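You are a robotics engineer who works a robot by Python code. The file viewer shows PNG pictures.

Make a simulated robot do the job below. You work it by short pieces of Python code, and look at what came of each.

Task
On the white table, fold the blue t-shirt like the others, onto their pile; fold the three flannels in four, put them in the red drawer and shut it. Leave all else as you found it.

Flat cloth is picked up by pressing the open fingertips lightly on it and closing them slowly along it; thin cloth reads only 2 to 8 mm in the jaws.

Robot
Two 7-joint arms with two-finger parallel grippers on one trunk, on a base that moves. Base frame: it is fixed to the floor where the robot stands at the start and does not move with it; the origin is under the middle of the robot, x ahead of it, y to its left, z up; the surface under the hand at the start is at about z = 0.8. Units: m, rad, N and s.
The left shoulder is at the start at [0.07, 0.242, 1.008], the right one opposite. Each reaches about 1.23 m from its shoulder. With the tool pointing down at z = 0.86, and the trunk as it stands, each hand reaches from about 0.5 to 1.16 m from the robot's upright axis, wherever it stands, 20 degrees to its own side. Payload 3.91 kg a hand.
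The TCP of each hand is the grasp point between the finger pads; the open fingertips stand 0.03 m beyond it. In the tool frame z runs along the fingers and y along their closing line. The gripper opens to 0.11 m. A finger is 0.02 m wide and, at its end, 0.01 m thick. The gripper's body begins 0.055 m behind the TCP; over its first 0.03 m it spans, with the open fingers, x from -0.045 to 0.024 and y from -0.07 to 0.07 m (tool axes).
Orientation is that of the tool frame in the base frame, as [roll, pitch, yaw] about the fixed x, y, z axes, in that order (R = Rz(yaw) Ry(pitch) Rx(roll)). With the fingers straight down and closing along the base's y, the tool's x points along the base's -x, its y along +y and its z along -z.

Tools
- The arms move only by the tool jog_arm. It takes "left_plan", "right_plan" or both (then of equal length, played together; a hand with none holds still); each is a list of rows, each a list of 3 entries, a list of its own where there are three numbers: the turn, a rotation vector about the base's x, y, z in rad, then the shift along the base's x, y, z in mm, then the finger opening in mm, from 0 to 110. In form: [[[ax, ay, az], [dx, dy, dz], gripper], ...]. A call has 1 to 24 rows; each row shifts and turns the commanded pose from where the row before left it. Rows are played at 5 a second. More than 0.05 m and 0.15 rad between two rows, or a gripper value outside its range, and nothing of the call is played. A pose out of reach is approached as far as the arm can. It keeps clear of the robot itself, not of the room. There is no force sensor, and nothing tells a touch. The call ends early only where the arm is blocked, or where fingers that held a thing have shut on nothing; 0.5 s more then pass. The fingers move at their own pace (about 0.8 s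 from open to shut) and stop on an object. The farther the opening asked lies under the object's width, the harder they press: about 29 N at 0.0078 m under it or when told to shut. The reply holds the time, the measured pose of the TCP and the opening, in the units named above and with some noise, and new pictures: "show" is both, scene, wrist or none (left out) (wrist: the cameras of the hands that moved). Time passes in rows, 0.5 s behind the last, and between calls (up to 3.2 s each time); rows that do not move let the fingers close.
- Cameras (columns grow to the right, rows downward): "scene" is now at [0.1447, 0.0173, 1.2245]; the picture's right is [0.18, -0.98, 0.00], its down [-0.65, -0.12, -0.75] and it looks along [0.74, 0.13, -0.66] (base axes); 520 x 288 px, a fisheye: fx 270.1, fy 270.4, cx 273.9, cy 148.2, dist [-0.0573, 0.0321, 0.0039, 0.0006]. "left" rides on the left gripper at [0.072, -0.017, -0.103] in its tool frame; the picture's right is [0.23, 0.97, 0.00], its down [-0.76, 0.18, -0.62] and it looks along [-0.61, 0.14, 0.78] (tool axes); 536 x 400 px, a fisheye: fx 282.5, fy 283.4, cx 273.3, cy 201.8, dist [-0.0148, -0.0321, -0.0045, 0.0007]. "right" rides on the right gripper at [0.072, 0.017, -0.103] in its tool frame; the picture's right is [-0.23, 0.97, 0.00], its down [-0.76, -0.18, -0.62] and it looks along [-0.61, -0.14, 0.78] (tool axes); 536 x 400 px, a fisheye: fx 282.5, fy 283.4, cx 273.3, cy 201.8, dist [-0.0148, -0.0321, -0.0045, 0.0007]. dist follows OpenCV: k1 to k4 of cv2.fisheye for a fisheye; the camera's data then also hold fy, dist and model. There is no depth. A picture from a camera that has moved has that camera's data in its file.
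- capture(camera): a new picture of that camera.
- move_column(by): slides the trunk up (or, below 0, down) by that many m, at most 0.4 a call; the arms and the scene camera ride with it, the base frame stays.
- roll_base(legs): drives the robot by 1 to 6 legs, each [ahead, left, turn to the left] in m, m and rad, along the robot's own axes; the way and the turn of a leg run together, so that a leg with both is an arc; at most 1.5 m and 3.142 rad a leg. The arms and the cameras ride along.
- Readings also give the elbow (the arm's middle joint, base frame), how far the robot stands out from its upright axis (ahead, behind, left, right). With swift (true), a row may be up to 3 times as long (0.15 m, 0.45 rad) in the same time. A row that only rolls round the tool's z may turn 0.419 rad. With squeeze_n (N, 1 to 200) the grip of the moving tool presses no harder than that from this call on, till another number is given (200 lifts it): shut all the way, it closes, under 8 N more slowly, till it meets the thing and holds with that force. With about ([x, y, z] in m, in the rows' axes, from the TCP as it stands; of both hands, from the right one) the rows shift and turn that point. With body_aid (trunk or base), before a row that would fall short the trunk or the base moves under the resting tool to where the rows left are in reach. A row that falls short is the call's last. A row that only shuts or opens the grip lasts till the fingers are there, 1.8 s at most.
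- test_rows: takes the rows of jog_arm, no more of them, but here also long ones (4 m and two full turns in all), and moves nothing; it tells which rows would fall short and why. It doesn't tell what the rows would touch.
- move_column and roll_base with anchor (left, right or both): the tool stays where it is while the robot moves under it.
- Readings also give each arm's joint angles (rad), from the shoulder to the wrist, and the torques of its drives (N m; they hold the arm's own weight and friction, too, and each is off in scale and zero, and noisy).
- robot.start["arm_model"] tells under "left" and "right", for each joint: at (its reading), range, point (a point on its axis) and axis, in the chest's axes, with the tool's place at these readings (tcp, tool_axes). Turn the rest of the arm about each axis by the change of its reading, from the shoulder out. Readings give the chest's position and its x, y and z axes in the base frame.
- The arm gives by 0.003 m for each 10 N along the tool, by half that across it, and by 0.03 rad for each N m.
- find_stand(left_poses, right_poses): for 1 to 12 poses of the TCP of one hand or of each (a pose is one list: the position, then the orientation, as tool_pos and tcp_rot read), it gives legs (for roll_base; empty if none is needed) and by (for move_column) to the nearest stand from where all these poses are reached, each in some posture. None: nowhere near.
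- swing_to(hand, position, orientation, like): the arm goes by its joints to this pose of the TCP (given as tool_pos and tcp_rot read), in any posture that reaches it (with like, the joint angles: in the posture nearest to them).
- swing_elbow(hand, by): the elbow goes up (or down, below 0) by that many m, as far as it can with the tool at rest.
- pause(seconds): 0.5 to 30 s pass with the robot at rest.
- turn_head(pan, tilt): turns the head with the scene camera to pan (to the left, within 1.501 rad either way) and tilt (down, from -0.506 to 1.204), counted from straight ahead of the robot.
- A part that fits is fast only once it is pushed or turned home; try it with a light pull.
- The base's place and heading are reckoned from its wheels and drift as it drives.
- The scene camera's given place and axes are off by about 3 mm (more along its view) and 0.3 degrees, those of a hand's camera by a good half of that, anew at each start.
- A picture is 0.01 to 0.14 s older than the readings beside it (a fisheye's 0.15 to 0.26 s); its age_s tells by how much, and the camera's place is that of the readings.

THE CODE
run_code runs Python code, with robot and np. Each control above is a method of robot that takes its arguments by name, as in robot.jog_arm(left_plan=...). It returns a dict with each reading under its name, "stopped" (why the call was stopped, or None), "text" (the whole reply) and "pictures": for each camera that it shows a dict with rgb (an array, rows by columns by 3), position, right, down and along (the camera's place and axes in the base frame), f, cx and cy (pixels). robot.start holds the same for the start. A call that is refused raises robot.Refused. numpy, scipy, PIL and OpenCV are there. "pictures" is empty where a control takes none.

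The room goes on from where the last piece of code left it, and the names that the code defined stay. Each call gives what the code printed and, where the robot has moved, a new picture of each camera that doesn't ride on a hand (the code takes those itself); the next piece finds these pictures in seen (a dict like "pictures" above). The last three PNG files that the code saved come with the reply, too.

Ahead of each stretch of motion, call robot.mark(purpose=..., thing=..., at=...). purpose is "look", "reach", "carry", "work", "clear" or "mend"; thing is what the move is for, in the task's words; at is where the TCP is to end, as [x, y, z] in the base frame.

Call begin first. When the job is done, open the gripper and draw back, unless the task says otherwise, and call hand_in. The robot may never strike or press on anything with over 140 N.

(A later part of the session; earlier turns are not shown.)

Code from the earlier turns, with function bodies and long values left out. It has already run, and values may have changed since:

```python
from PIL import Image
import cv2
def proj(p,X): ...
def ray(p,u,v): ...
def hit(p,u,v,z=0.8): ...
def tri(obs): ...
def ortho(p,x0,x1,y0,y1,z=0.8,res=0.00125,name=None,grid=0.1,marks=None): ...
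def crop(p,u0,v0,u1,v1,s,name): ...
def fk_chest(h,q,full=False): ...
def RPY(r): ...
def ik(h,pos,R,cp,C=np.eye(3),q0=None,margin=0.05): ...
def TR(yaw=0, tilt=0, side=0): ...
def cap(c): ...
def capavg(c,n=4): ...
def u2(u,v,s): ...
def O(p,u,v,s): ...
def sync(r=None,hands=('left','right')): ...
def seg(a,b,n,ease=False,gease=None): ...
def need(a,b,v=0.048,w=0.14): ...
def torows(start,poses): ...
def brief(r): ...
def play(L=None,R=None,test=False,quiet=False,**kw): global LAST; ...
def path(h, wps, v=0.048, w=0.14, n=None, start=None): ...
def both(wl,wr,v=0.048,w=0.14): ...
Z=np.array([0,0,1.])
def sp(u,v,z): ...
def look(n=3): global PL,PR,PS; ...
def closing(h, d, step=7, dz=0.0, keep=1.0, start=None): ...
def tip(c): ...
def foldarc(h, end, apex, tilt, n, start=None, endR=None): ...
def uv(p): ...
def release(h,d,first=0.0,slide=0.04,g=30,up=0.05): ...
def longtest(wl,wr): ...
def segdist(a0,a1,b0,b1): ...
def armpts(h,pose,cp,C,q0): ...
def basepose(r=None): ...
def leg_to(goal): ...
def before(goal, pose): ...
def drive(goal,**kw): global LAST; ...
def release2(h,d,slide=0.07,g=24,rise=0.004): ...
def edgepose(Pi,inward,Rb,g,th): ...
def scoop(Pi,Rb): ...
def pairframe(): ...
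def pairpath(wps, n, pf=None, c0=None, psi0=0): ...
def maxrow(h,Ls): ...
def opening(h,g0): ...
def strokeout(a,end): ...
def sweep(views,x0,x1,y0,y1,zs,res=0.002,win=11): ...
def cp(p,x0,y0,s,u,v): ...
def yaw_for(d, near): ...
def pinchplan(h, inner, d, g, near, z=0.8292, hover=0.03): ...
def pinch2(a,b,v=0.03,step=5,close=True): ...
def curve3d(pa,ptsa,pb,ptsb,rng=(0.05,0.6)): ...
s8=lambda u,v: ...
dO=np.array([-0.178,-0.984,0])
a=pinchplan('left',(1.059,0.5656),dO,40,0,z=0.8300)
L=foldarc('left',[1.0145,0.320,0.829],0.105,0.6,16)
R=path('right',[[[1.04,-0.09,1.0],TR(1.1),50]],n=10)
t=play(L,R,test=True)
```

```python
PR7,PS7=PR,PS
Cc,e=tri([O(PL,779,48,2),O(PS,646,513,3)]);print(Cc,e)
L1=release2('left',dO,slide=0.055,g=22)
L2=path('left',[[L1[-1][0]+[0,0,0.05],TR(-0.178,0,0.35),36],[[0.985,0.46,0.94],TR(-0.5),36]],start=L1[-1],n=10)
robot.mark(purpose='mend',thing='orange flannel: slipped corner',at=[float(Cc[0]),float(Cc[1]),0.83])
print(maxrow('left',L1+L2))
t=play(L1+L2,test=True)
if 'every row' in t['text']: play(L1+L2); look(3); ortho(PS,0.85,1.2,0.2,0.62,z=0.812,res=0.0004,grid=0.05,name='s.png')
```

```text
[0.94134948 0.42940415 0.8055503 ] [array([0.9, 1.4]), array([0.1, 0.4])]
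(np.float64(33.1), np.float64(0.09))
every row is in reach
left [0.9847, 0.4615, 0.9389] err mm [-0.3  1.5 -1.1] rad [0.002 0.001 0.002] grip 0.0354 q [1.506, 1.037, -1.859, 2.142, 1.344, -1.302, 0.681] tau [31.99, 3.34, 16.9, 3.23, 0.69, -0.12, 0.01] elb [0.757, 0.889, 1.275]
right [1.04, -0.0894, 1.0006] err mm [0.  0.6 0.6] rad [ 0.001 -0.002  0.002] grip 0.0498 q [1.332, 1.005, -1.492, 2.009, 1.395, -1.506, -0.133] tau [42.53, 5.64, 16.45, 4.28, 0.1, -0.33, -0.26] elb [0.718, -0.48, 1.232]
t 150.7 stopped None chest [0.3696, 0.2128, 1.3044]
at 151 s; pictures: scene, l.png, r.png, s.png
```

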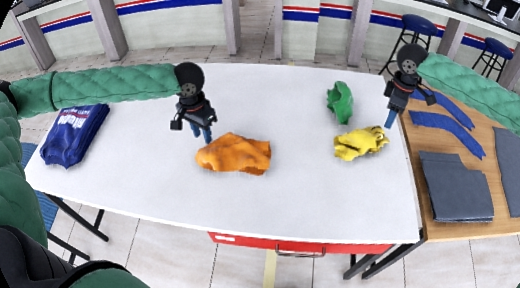

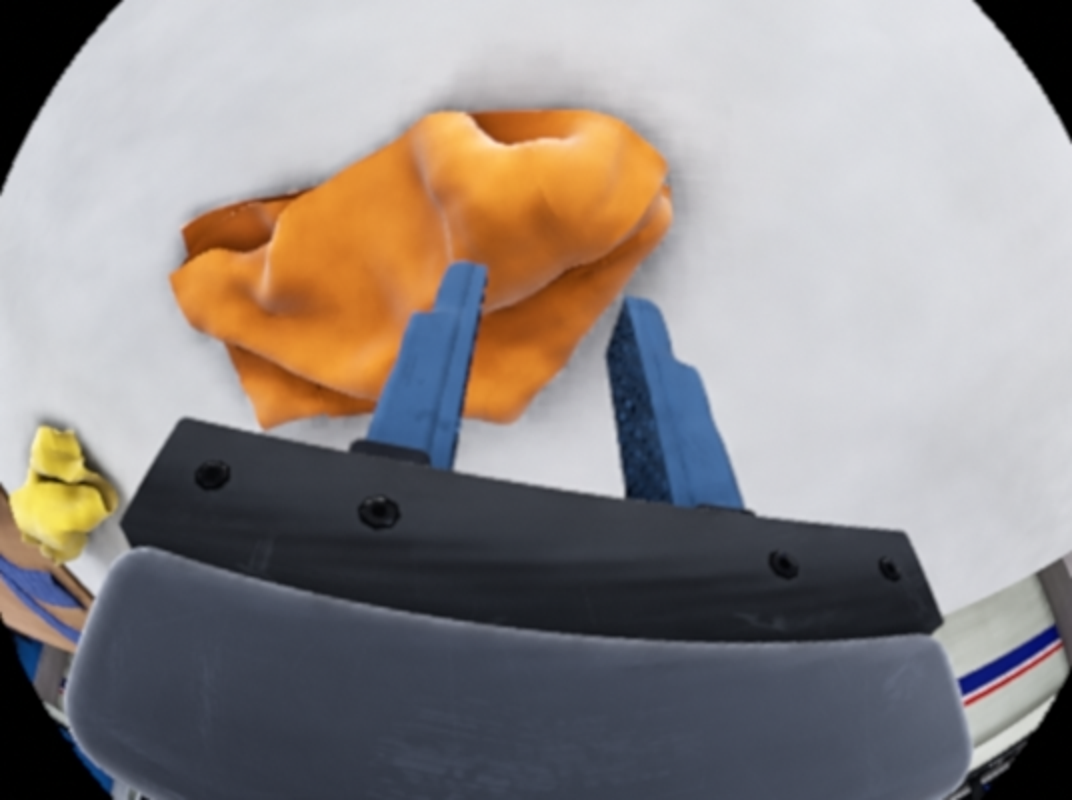

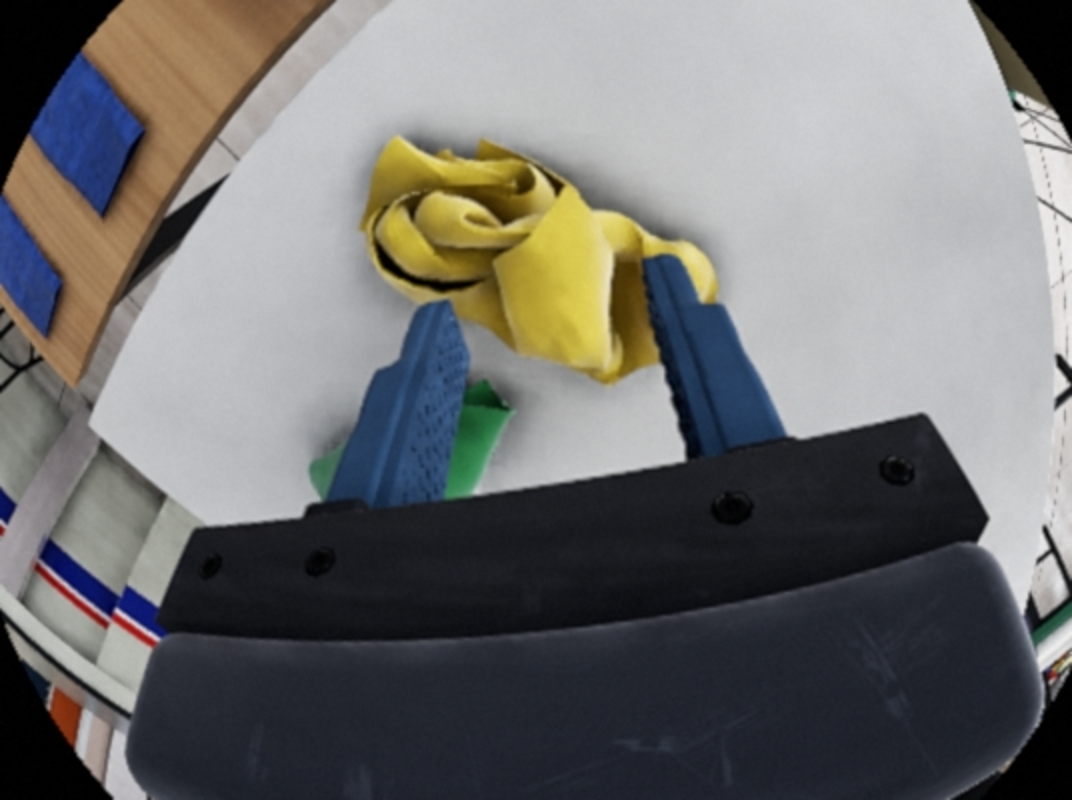

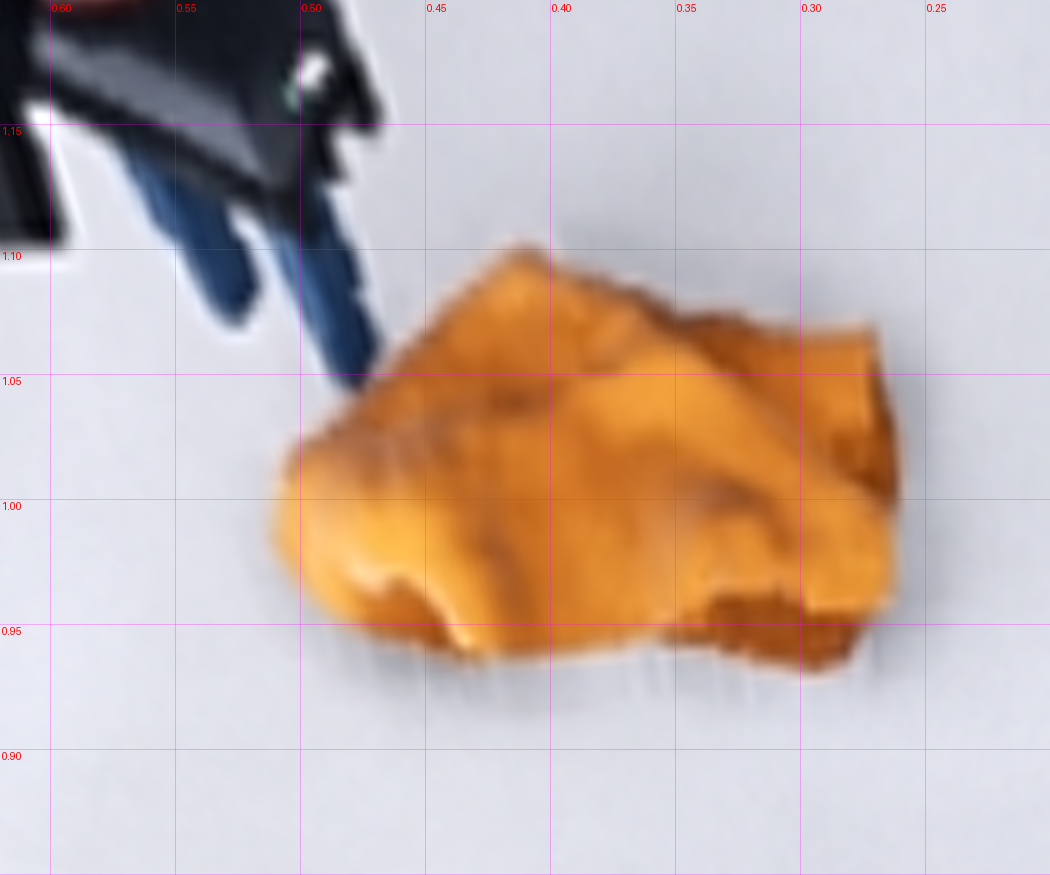

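```python
PL=capavg('left',8); PS=capavg('scene',8)
def crop2(p,u0,v0,u1,v1,s,name,amt=1.2):
    I=np.array(Image.fromarray(p['rgb']).crop((u0,v0,u1,v1)).resize(((u1-u0)*s,(v1-v0)*s),Image.BICUBIC)).astype(np.float32)
    I=I+amt*(I-cv2.GaussianBlur(I,(0,0),s*1.3)); Image.fromarray(np.clip(I,0,255).astype(np.uint8)).save(name)
crop2(PL,75,45,345,225,5,'l.png'); crop2(PS,188,125,280,182,14,'s.png',0.6)
```

```text
at 151 s; pictures: l.png, s.png
```

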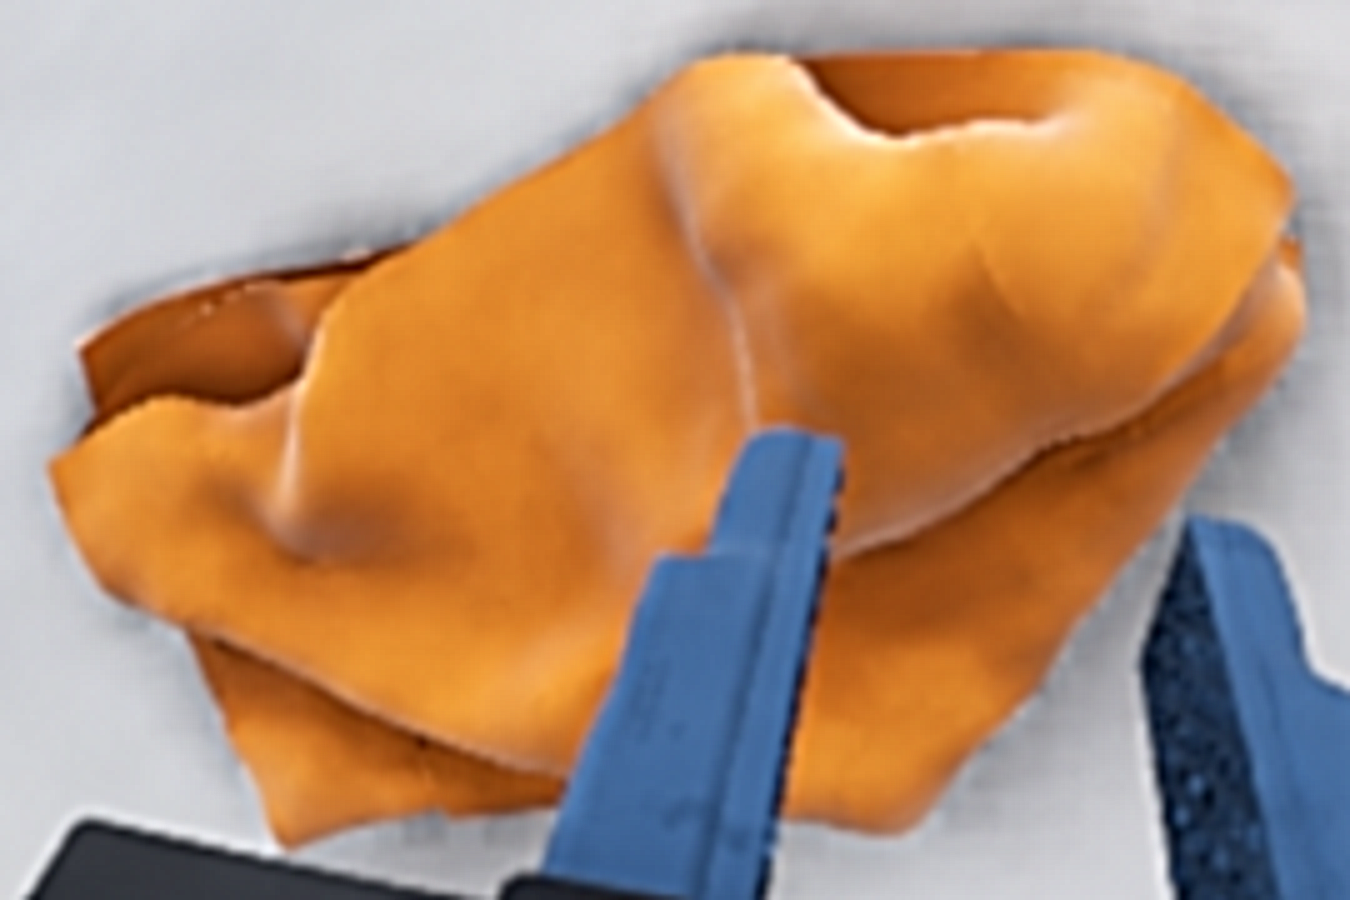

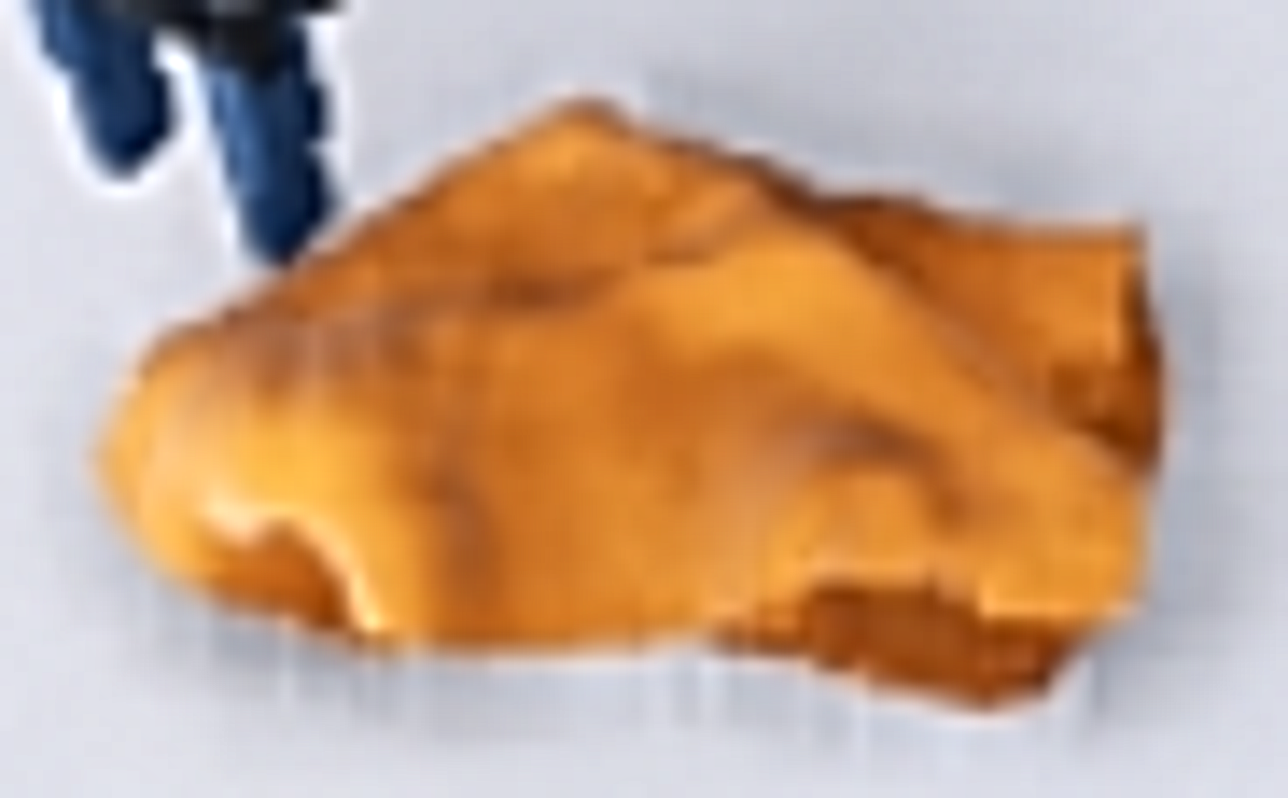

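```python
PL8,PS8=PL,PS
robot.mark(purpose='look',thing='orange flannel: slipped corner',at=[1.0,0.24,0.965])
R=path('right',[[[1.0,0.24,0.965],TR(1.45,0.3),90]])
t=play(None,R,test=True)
if 'every row' in t['text']:
    play(None,R); PR=capavg('right',6); crop(PR,0,0,536,400,2,'r0.png'); crop2(PR,170,70,400,250,5,'r.png',0.8)
```

```text
every row is in reach
left [0.985, 0.4621, 0.9386] err mm [ 0.   2.1 -1.4] rad [0.001 0.002 0.004] grip 0.0354 q [1.506, 1.037, -1.857, 2.145, 1.344, -1.304, 0.684] tau [32.85, 2.81, 17.03, 4.39, 0.57, -0.29, 0.1] elb [0.757, 0.889, 1.275]
right [1.0002, 0.24, 0.9646] err mm [ 0.2  0.  -0.4] rad [ 0.     0.    -0.003] grip 0.09 q [1.234, 0.56, -1.492, 2.012, 1.274, -1.295, -0.049] tau [48.68, 1.91, 17.47, 5.87, 0.31, 0.15, -0.17] elb [0.863, -0.304, 1.15]
t 153.4 stopped None chest [0.3711, 0.215, 1.304]
at 153 s; pictures: scene, r0.png, r.png
```

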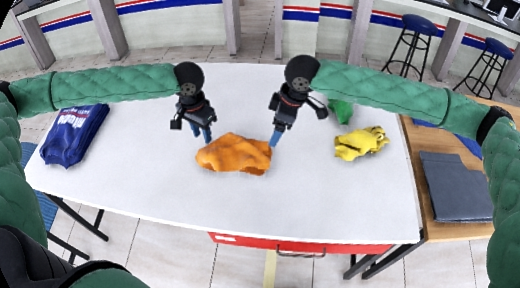

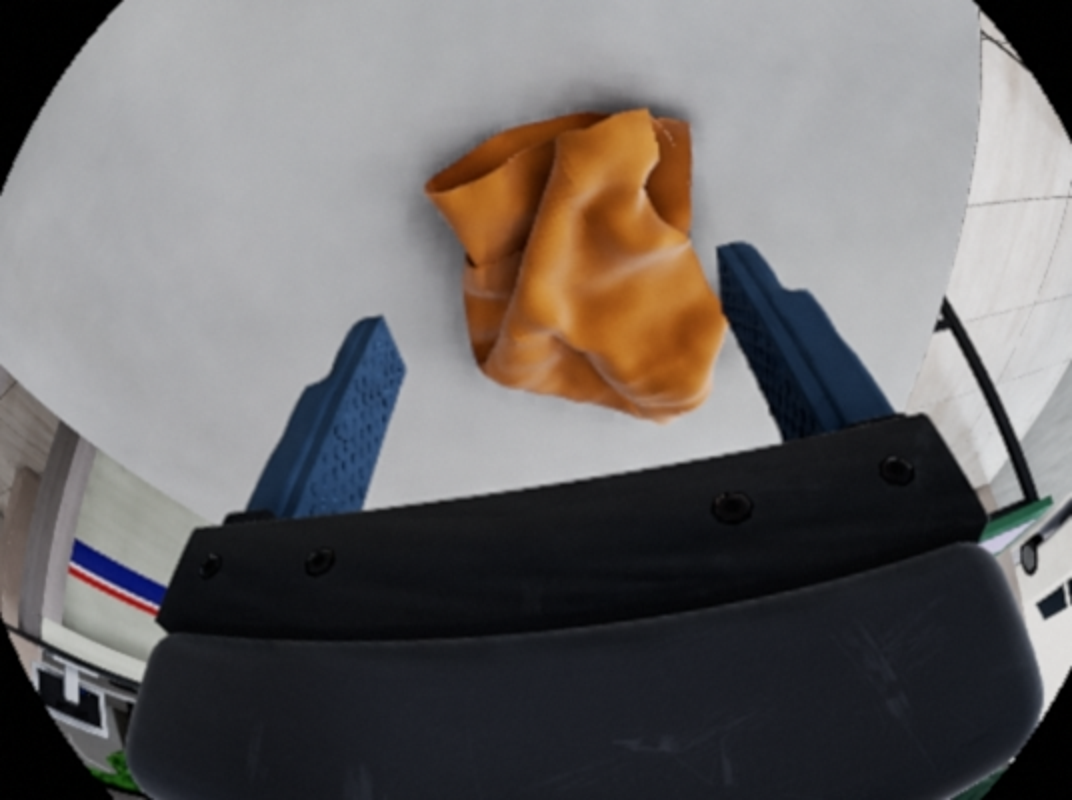

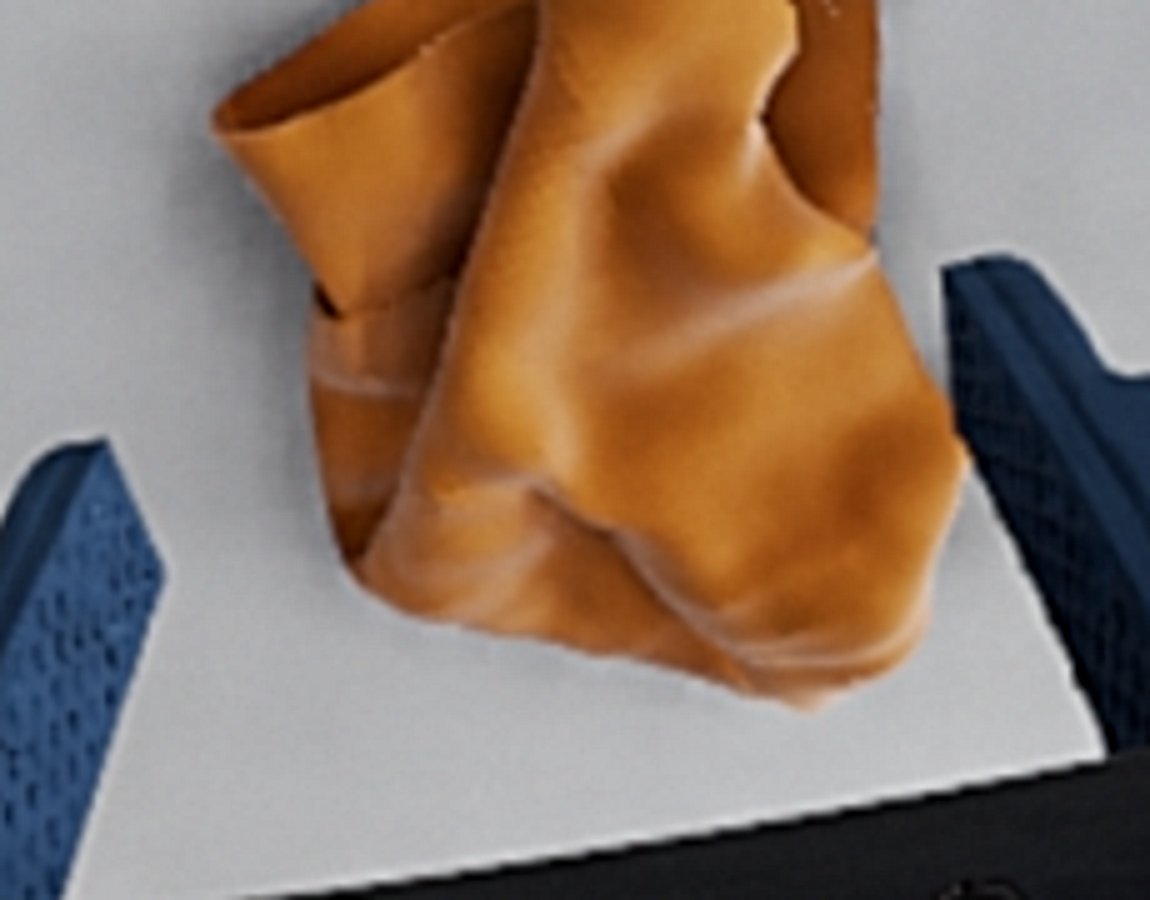

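```python
PR8=PR
l=lambda u,v:cp(PL8,75,45,5,u,v); s=lambda u,v:cp(PS8,188,125,14,u,v); rr=lambda u,v:cp(PR8,170,70,5,u,v)
print('tip',tri([l(50,465),O(PR8,648,108,2)]))
print('tip2',tri([l(110,598),O(PR8,558,135,2)]))
print('ridge',tri([l(300,380),rr(757,120)]))
print('C',tri([l(785,55),s(375,645)]),tri([l(785,55),rr(965,455)]),tri([l(700,60),rr(965,455)]))
print('rim');curve3d(PL8,[l(*x)[1:] for x in [(800,68),(825,100),(860,130),(900,142),(960,128),(1040,124)]],PS8,[s(*x)[1:] for x in [(380,640),(352,590),(325,545),(280,518),(240,530),(205,520)]])
print('short');curve3d(PL8,[l(*x)[1:] for x in [(660,92),(560,165),(460,222),(380,265),(325,320),(245,403),(150,400)]],PR8,[u2(*x,2) for x in [(727,325),(710,285),(690,240),(665,222),(645,190),(660,150),(650,110)]])
print('D',tri([l(78,345),O(PR8,688,120,2)]))
print('G',tri([l(285,850),rr(213,125)]))
ortho(PL8,0.9,1.12,0.24,0.54,z=0.81,res=0.0003,grid=0.02,name='l.png')
```

```text
tip (array([0.95264205, 0.26439553, 0.81229803]), [array([-0.5, -0.7]), array([-1. ,  0.4])])
tip2 (array([0.99028422, 0.2625762 , 0.81423293]), [array([1.5, 2.7]), array([ 3.4, -1.9])])
ridge (array([0.96468349, 0.32059732, 0.79293344]), [array([-0.2, -0.3]), array([-0.4,  0.2])])
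C (array([0.9401095 , 0.43634789, 0.80445716]), [array([-1.7,  2.9]), array([-0.7,  0.5])]) (array([0.93616254, 0.43742732, 0.80081249]), [array([-1.3, -2.3]), array([-1.6,  0.8])]) (array([0.9345059 , 0.42597667, 0.80950974]), [array([0.4, 0.7]), array([ 0.5, -0.2])])
rim
[0.935 0.45  0.861] 0.03
[0.941 0.45  0.853] 0.05
[0.948 0.452 0.843] 0.04
[0.953 0.456 0.836] 0.03
[0.954 0.464 0.829] 0.04
[0.958 0.476 0.825] 0.64
short
[0.936 0.42  0.818] 0.06
[0.948 0.381 0.766] 0.05
[0.949 0.365 0.787] 0.06
[0.941 0.379 0.85 ] 0.07
[0.953 0.343 0.81 ] 0.19
[0.959 0.325 0.82 ] 0.05
[0.952 0.294 0.807] 0.1
D (array([0.93410349, 0.28044683, 0.80412912]), [array([-0.1, -0.1]), array([-0.1,  0.1])])
G (array([1.06141911, 0.26651887, 0.8139456 ]), [array([-0.1, -0.1]), array([-0.1,  0.1])])
at 153 s; pictures: l.png
```

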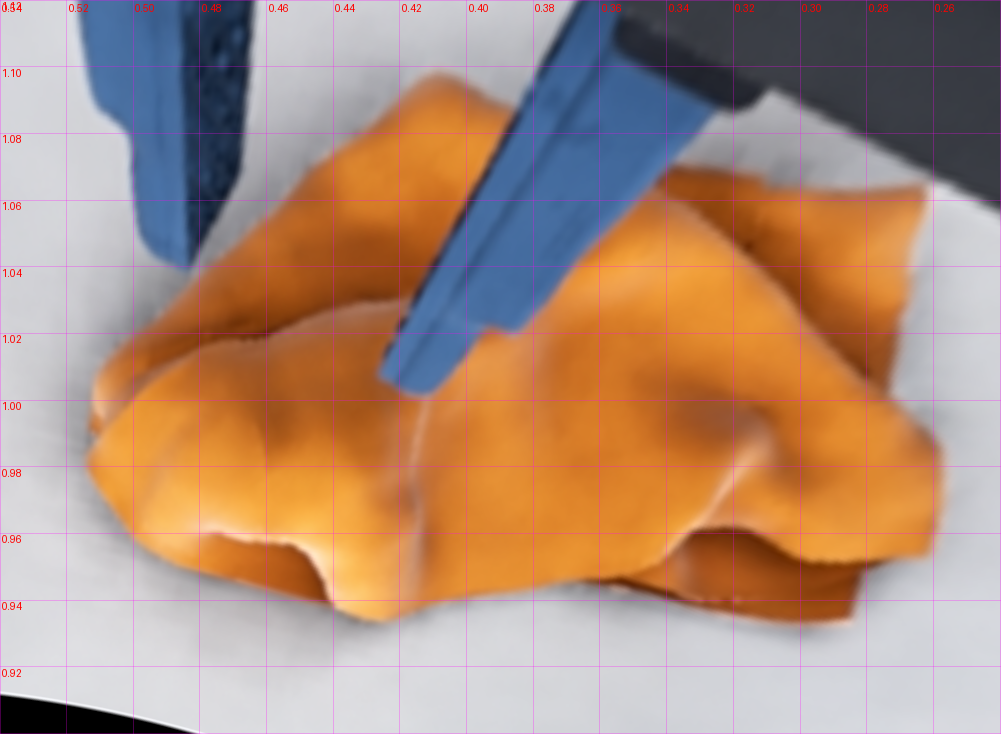

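```python
robot.mark(purpose='mend',thing='orange flannel: turn the skewed flap back',at=[0.97,0.327,0.837])
Rf=TR(-0.4); pF=np.array([0.970,0.326,0.8365])
L=path('left',[[pF+Z*0.06,Rf,46],[pF,Rf,46]],n=12); L=L[:-1]+seg(L[-2],L[-1],2)
R=path('right',[[[1.07,0.12,0.99],TR(1.5),44]],n=6)
t=play(L,R,test=True)
if 'every row' in t['text']: play(L,R); look(2)
```

```text
every row is in reach
left [0.9694, 0.3264, 0.8352] err mm [-0.6  0.4 -1.3] rad [0.003 0.002 0.   ] grip 0.0444 q [1.354, 0.756, -1.887, 2.053, 1.192, -1.246, 1.021] tau [36.36, 5.51, 15.65, 6.15, 0.6, -0.22, 0.06] elb [0.854, 0.784, 1.204]
right [1.0701, 0.119, 0.99] err mm [ 0.1 -1.   0. ] rad [0.005 0.003 0.003] grip 0.0438 q [1.367, 0.637, -1.545, 1.899, 1.381, -1.525, -0.274] tau [52.45, 2.22, 17.37, 4.31, 0.06, -0.34, -0.02] elb [0.857, -0.34, 1.214]
t 157.1 stopped None chest [0.3719, 0.2129, 1.3046]
at 157 s; pictures: scene, l.png, r.png, s.png
```

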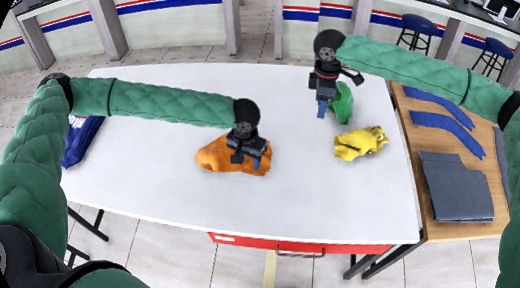

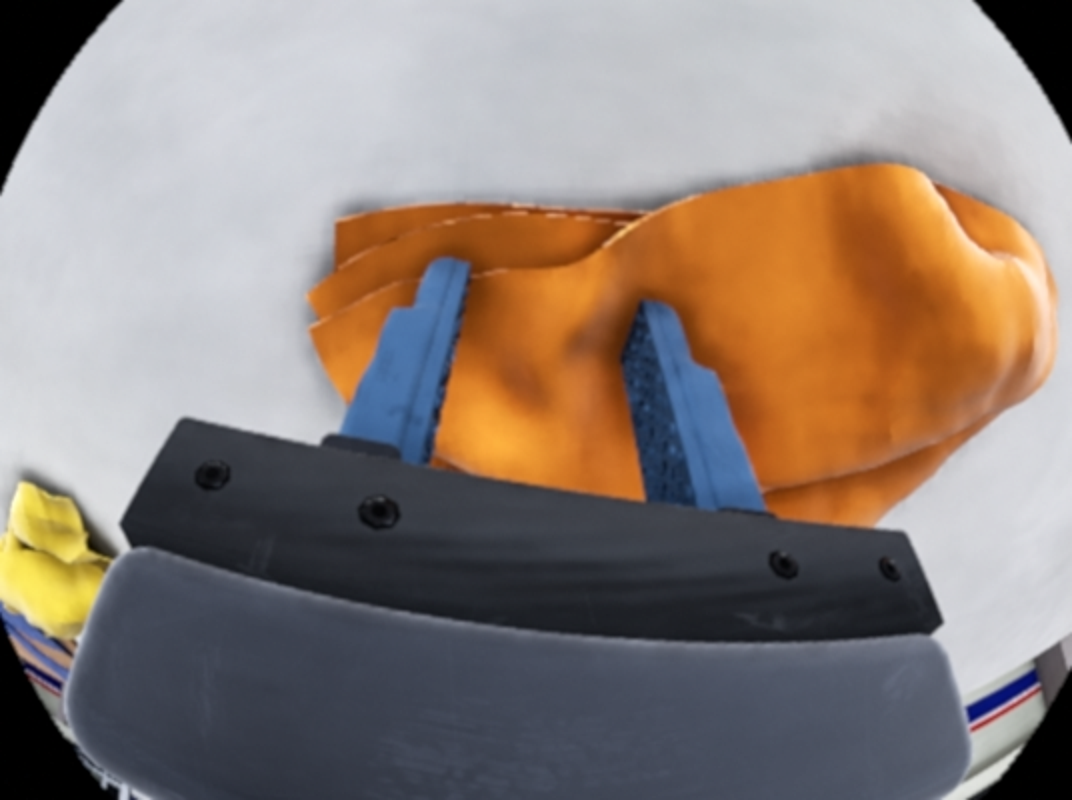

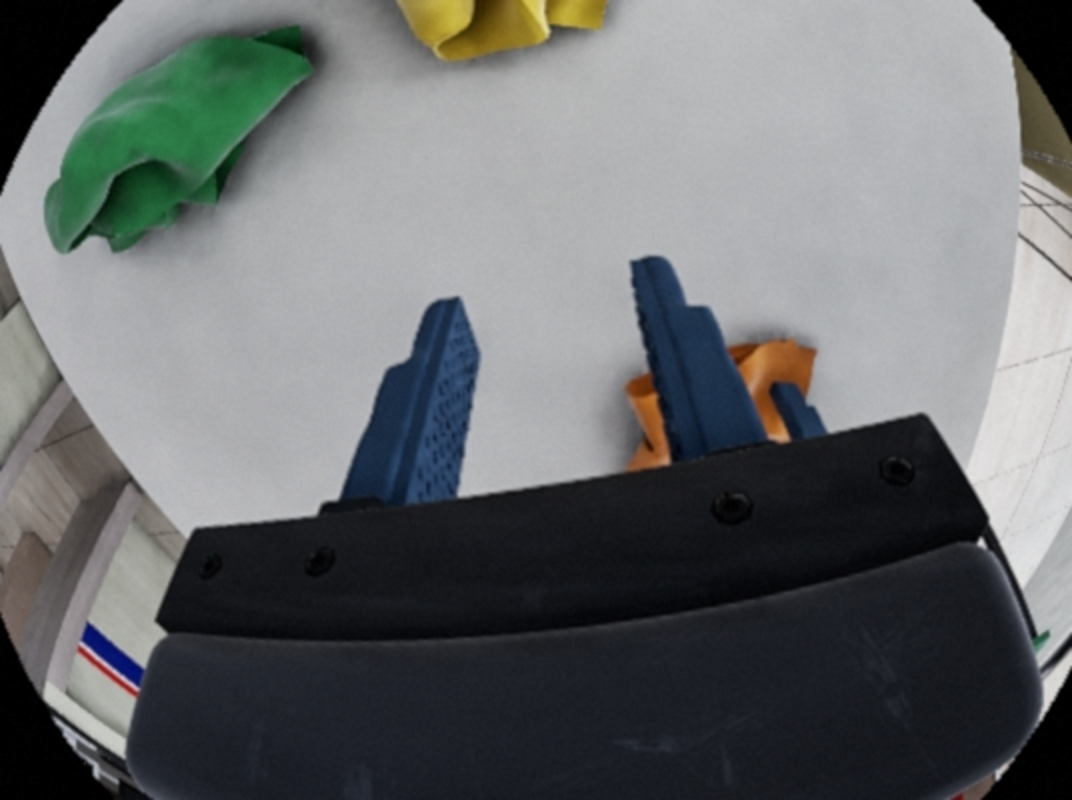

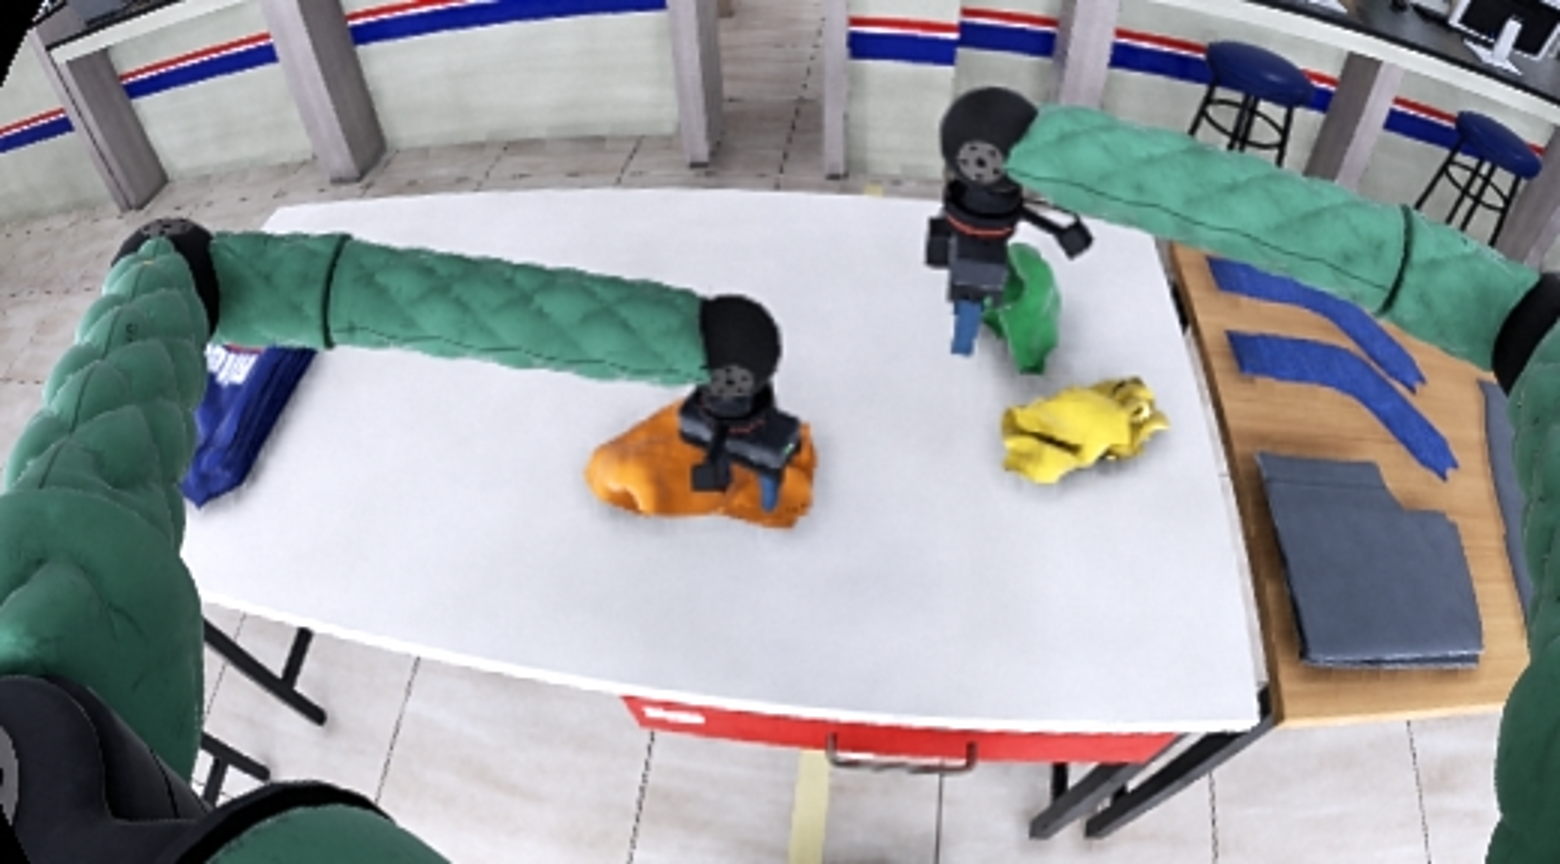

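```python
PL=capavg('left',8)
crop2(PL,140,90,340,240,7,'l.png',0.8); crop2(PL,330,70,536,270,6,'l2.png',0.8); crop2(PR8,250,45,360,145,11,'r.png',0.8)
```

```text
at 157 s; pictures: l.png, l2.png, r.png
```

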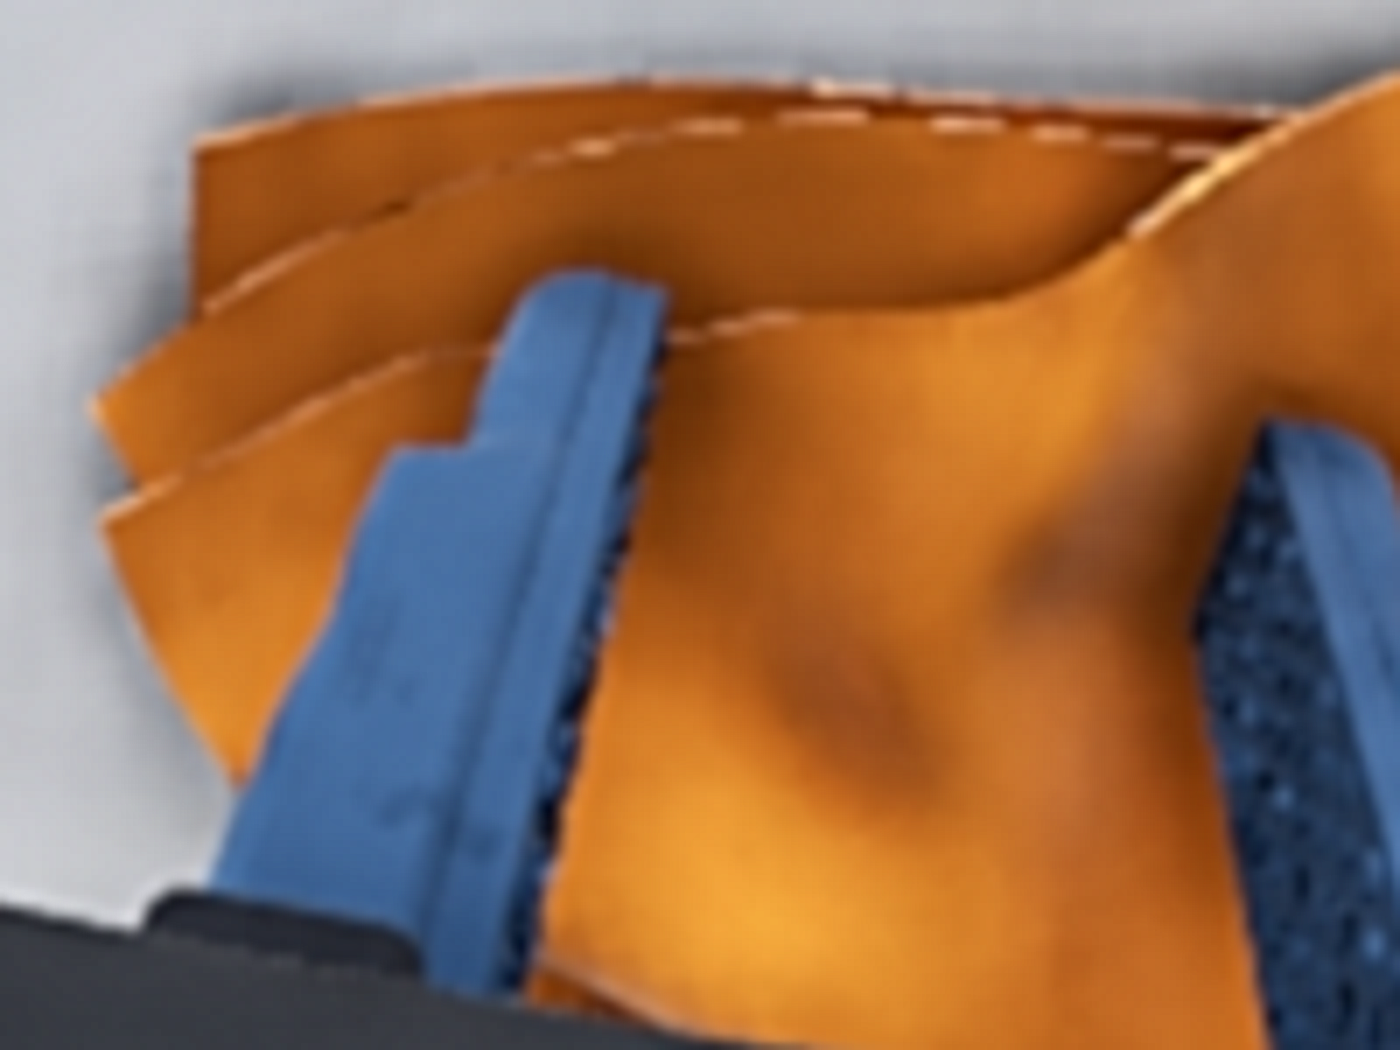

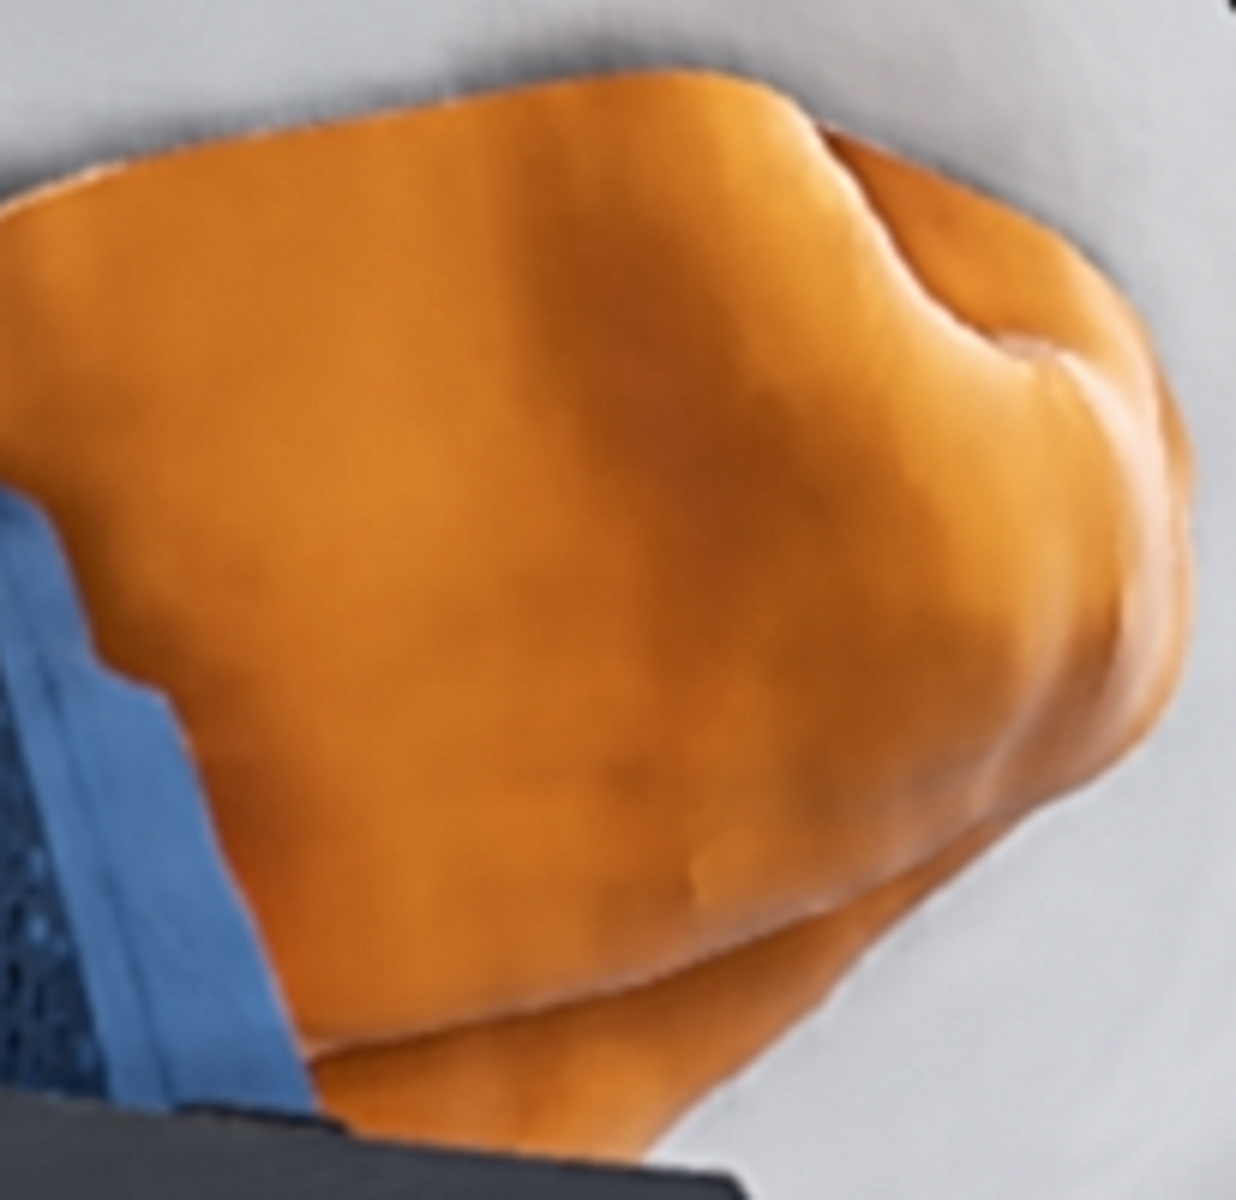

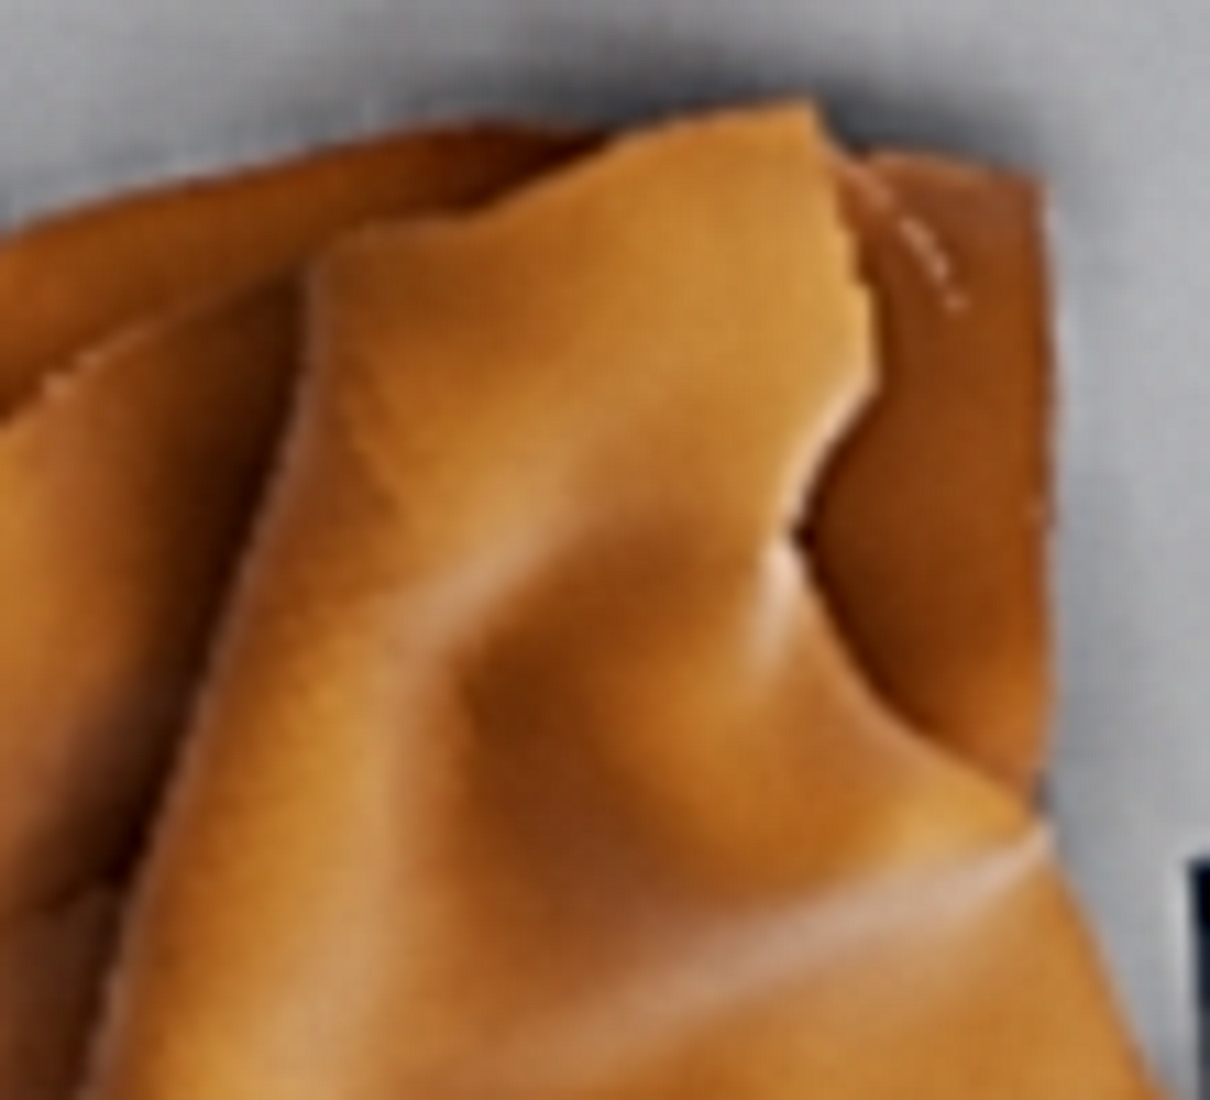

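```python
Lc=closing('left',[0.39,0.92,0],step=5,dz=-0.002,keep=0.3)
r=play(Lc)
if r['left_gripper_width']>0.0008:
    L=path('left',[[[0.985,0.36,0.91],TR(-0.7),0],[[1.03,0.47,0.98],TR(-1.3),0],[[1.05,0.54,0.96],TR(-1.8),0]],n=16)
    print(maxrow('left',L)); play(L)
look(3)
```

```text
left [0.9722, 0.3313, 0.8341] err mm [-0.3 -0.5 -0.4] rad [0.    0.005 0.   ] grip 0.0022 q [1.353, 0.764, -1.885, 2.047, 1.196, -1.243, 1.007] tau [36.53, 6.04, 15.82, 5.81, 0.58, -0.27, 0.08] elb [0.852, 0.787, 1.204]
right [1.0701, 0.119, 0.99] err mm [ 0.1 -1.   0. ] rad [0.005 0.003 0.003] grip 0.0438 q [1.367, 0.637, -1.545, 1.899, 1.381, -1.525, -0.274] tau [52.65, 1.59, 17.68, 5.49, 0.06, -0.4, -0.22] elb [0.857, -0.34, 1.214]
t 159.4 stopped None chest [0.3718, 0.2128, 1.3046]
(np.float64(22.4), np.float64(0.098))
left [1.0496, 0.5405, 0.9581] err mm [-0.4  0.5 -1.9] rad [ 0.004 -0.005  0.002] grip 0.0022 q [1.592, 1.096, -1.897, 2.002, 1.433, -1.285, -0.838] tau [33.3, 0.78, 18.32, 2.22, 0.5, -0.27, 0.1] elb [0.732, 0.907, 1.299]
right [1.0701, 0.1194, 0.9901] err mm [ 0.1 -0.6  0.1] rad [0.003 0.003 0.003] grip 0.0438 q [1.367, 0.639, -1.545, 1.899, 1.381, -1.525, -0.276] tau [51.34, 2.15, 17.23, 4.65, 0.27, -0.26, -0.28] elb [0.857, -0.34, 1.213]
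t 163.2 stopped None chest [0.3713, 0.2146, 1.3046]
at 163 s; pictures: scene, l.png, r.png, s.png
```

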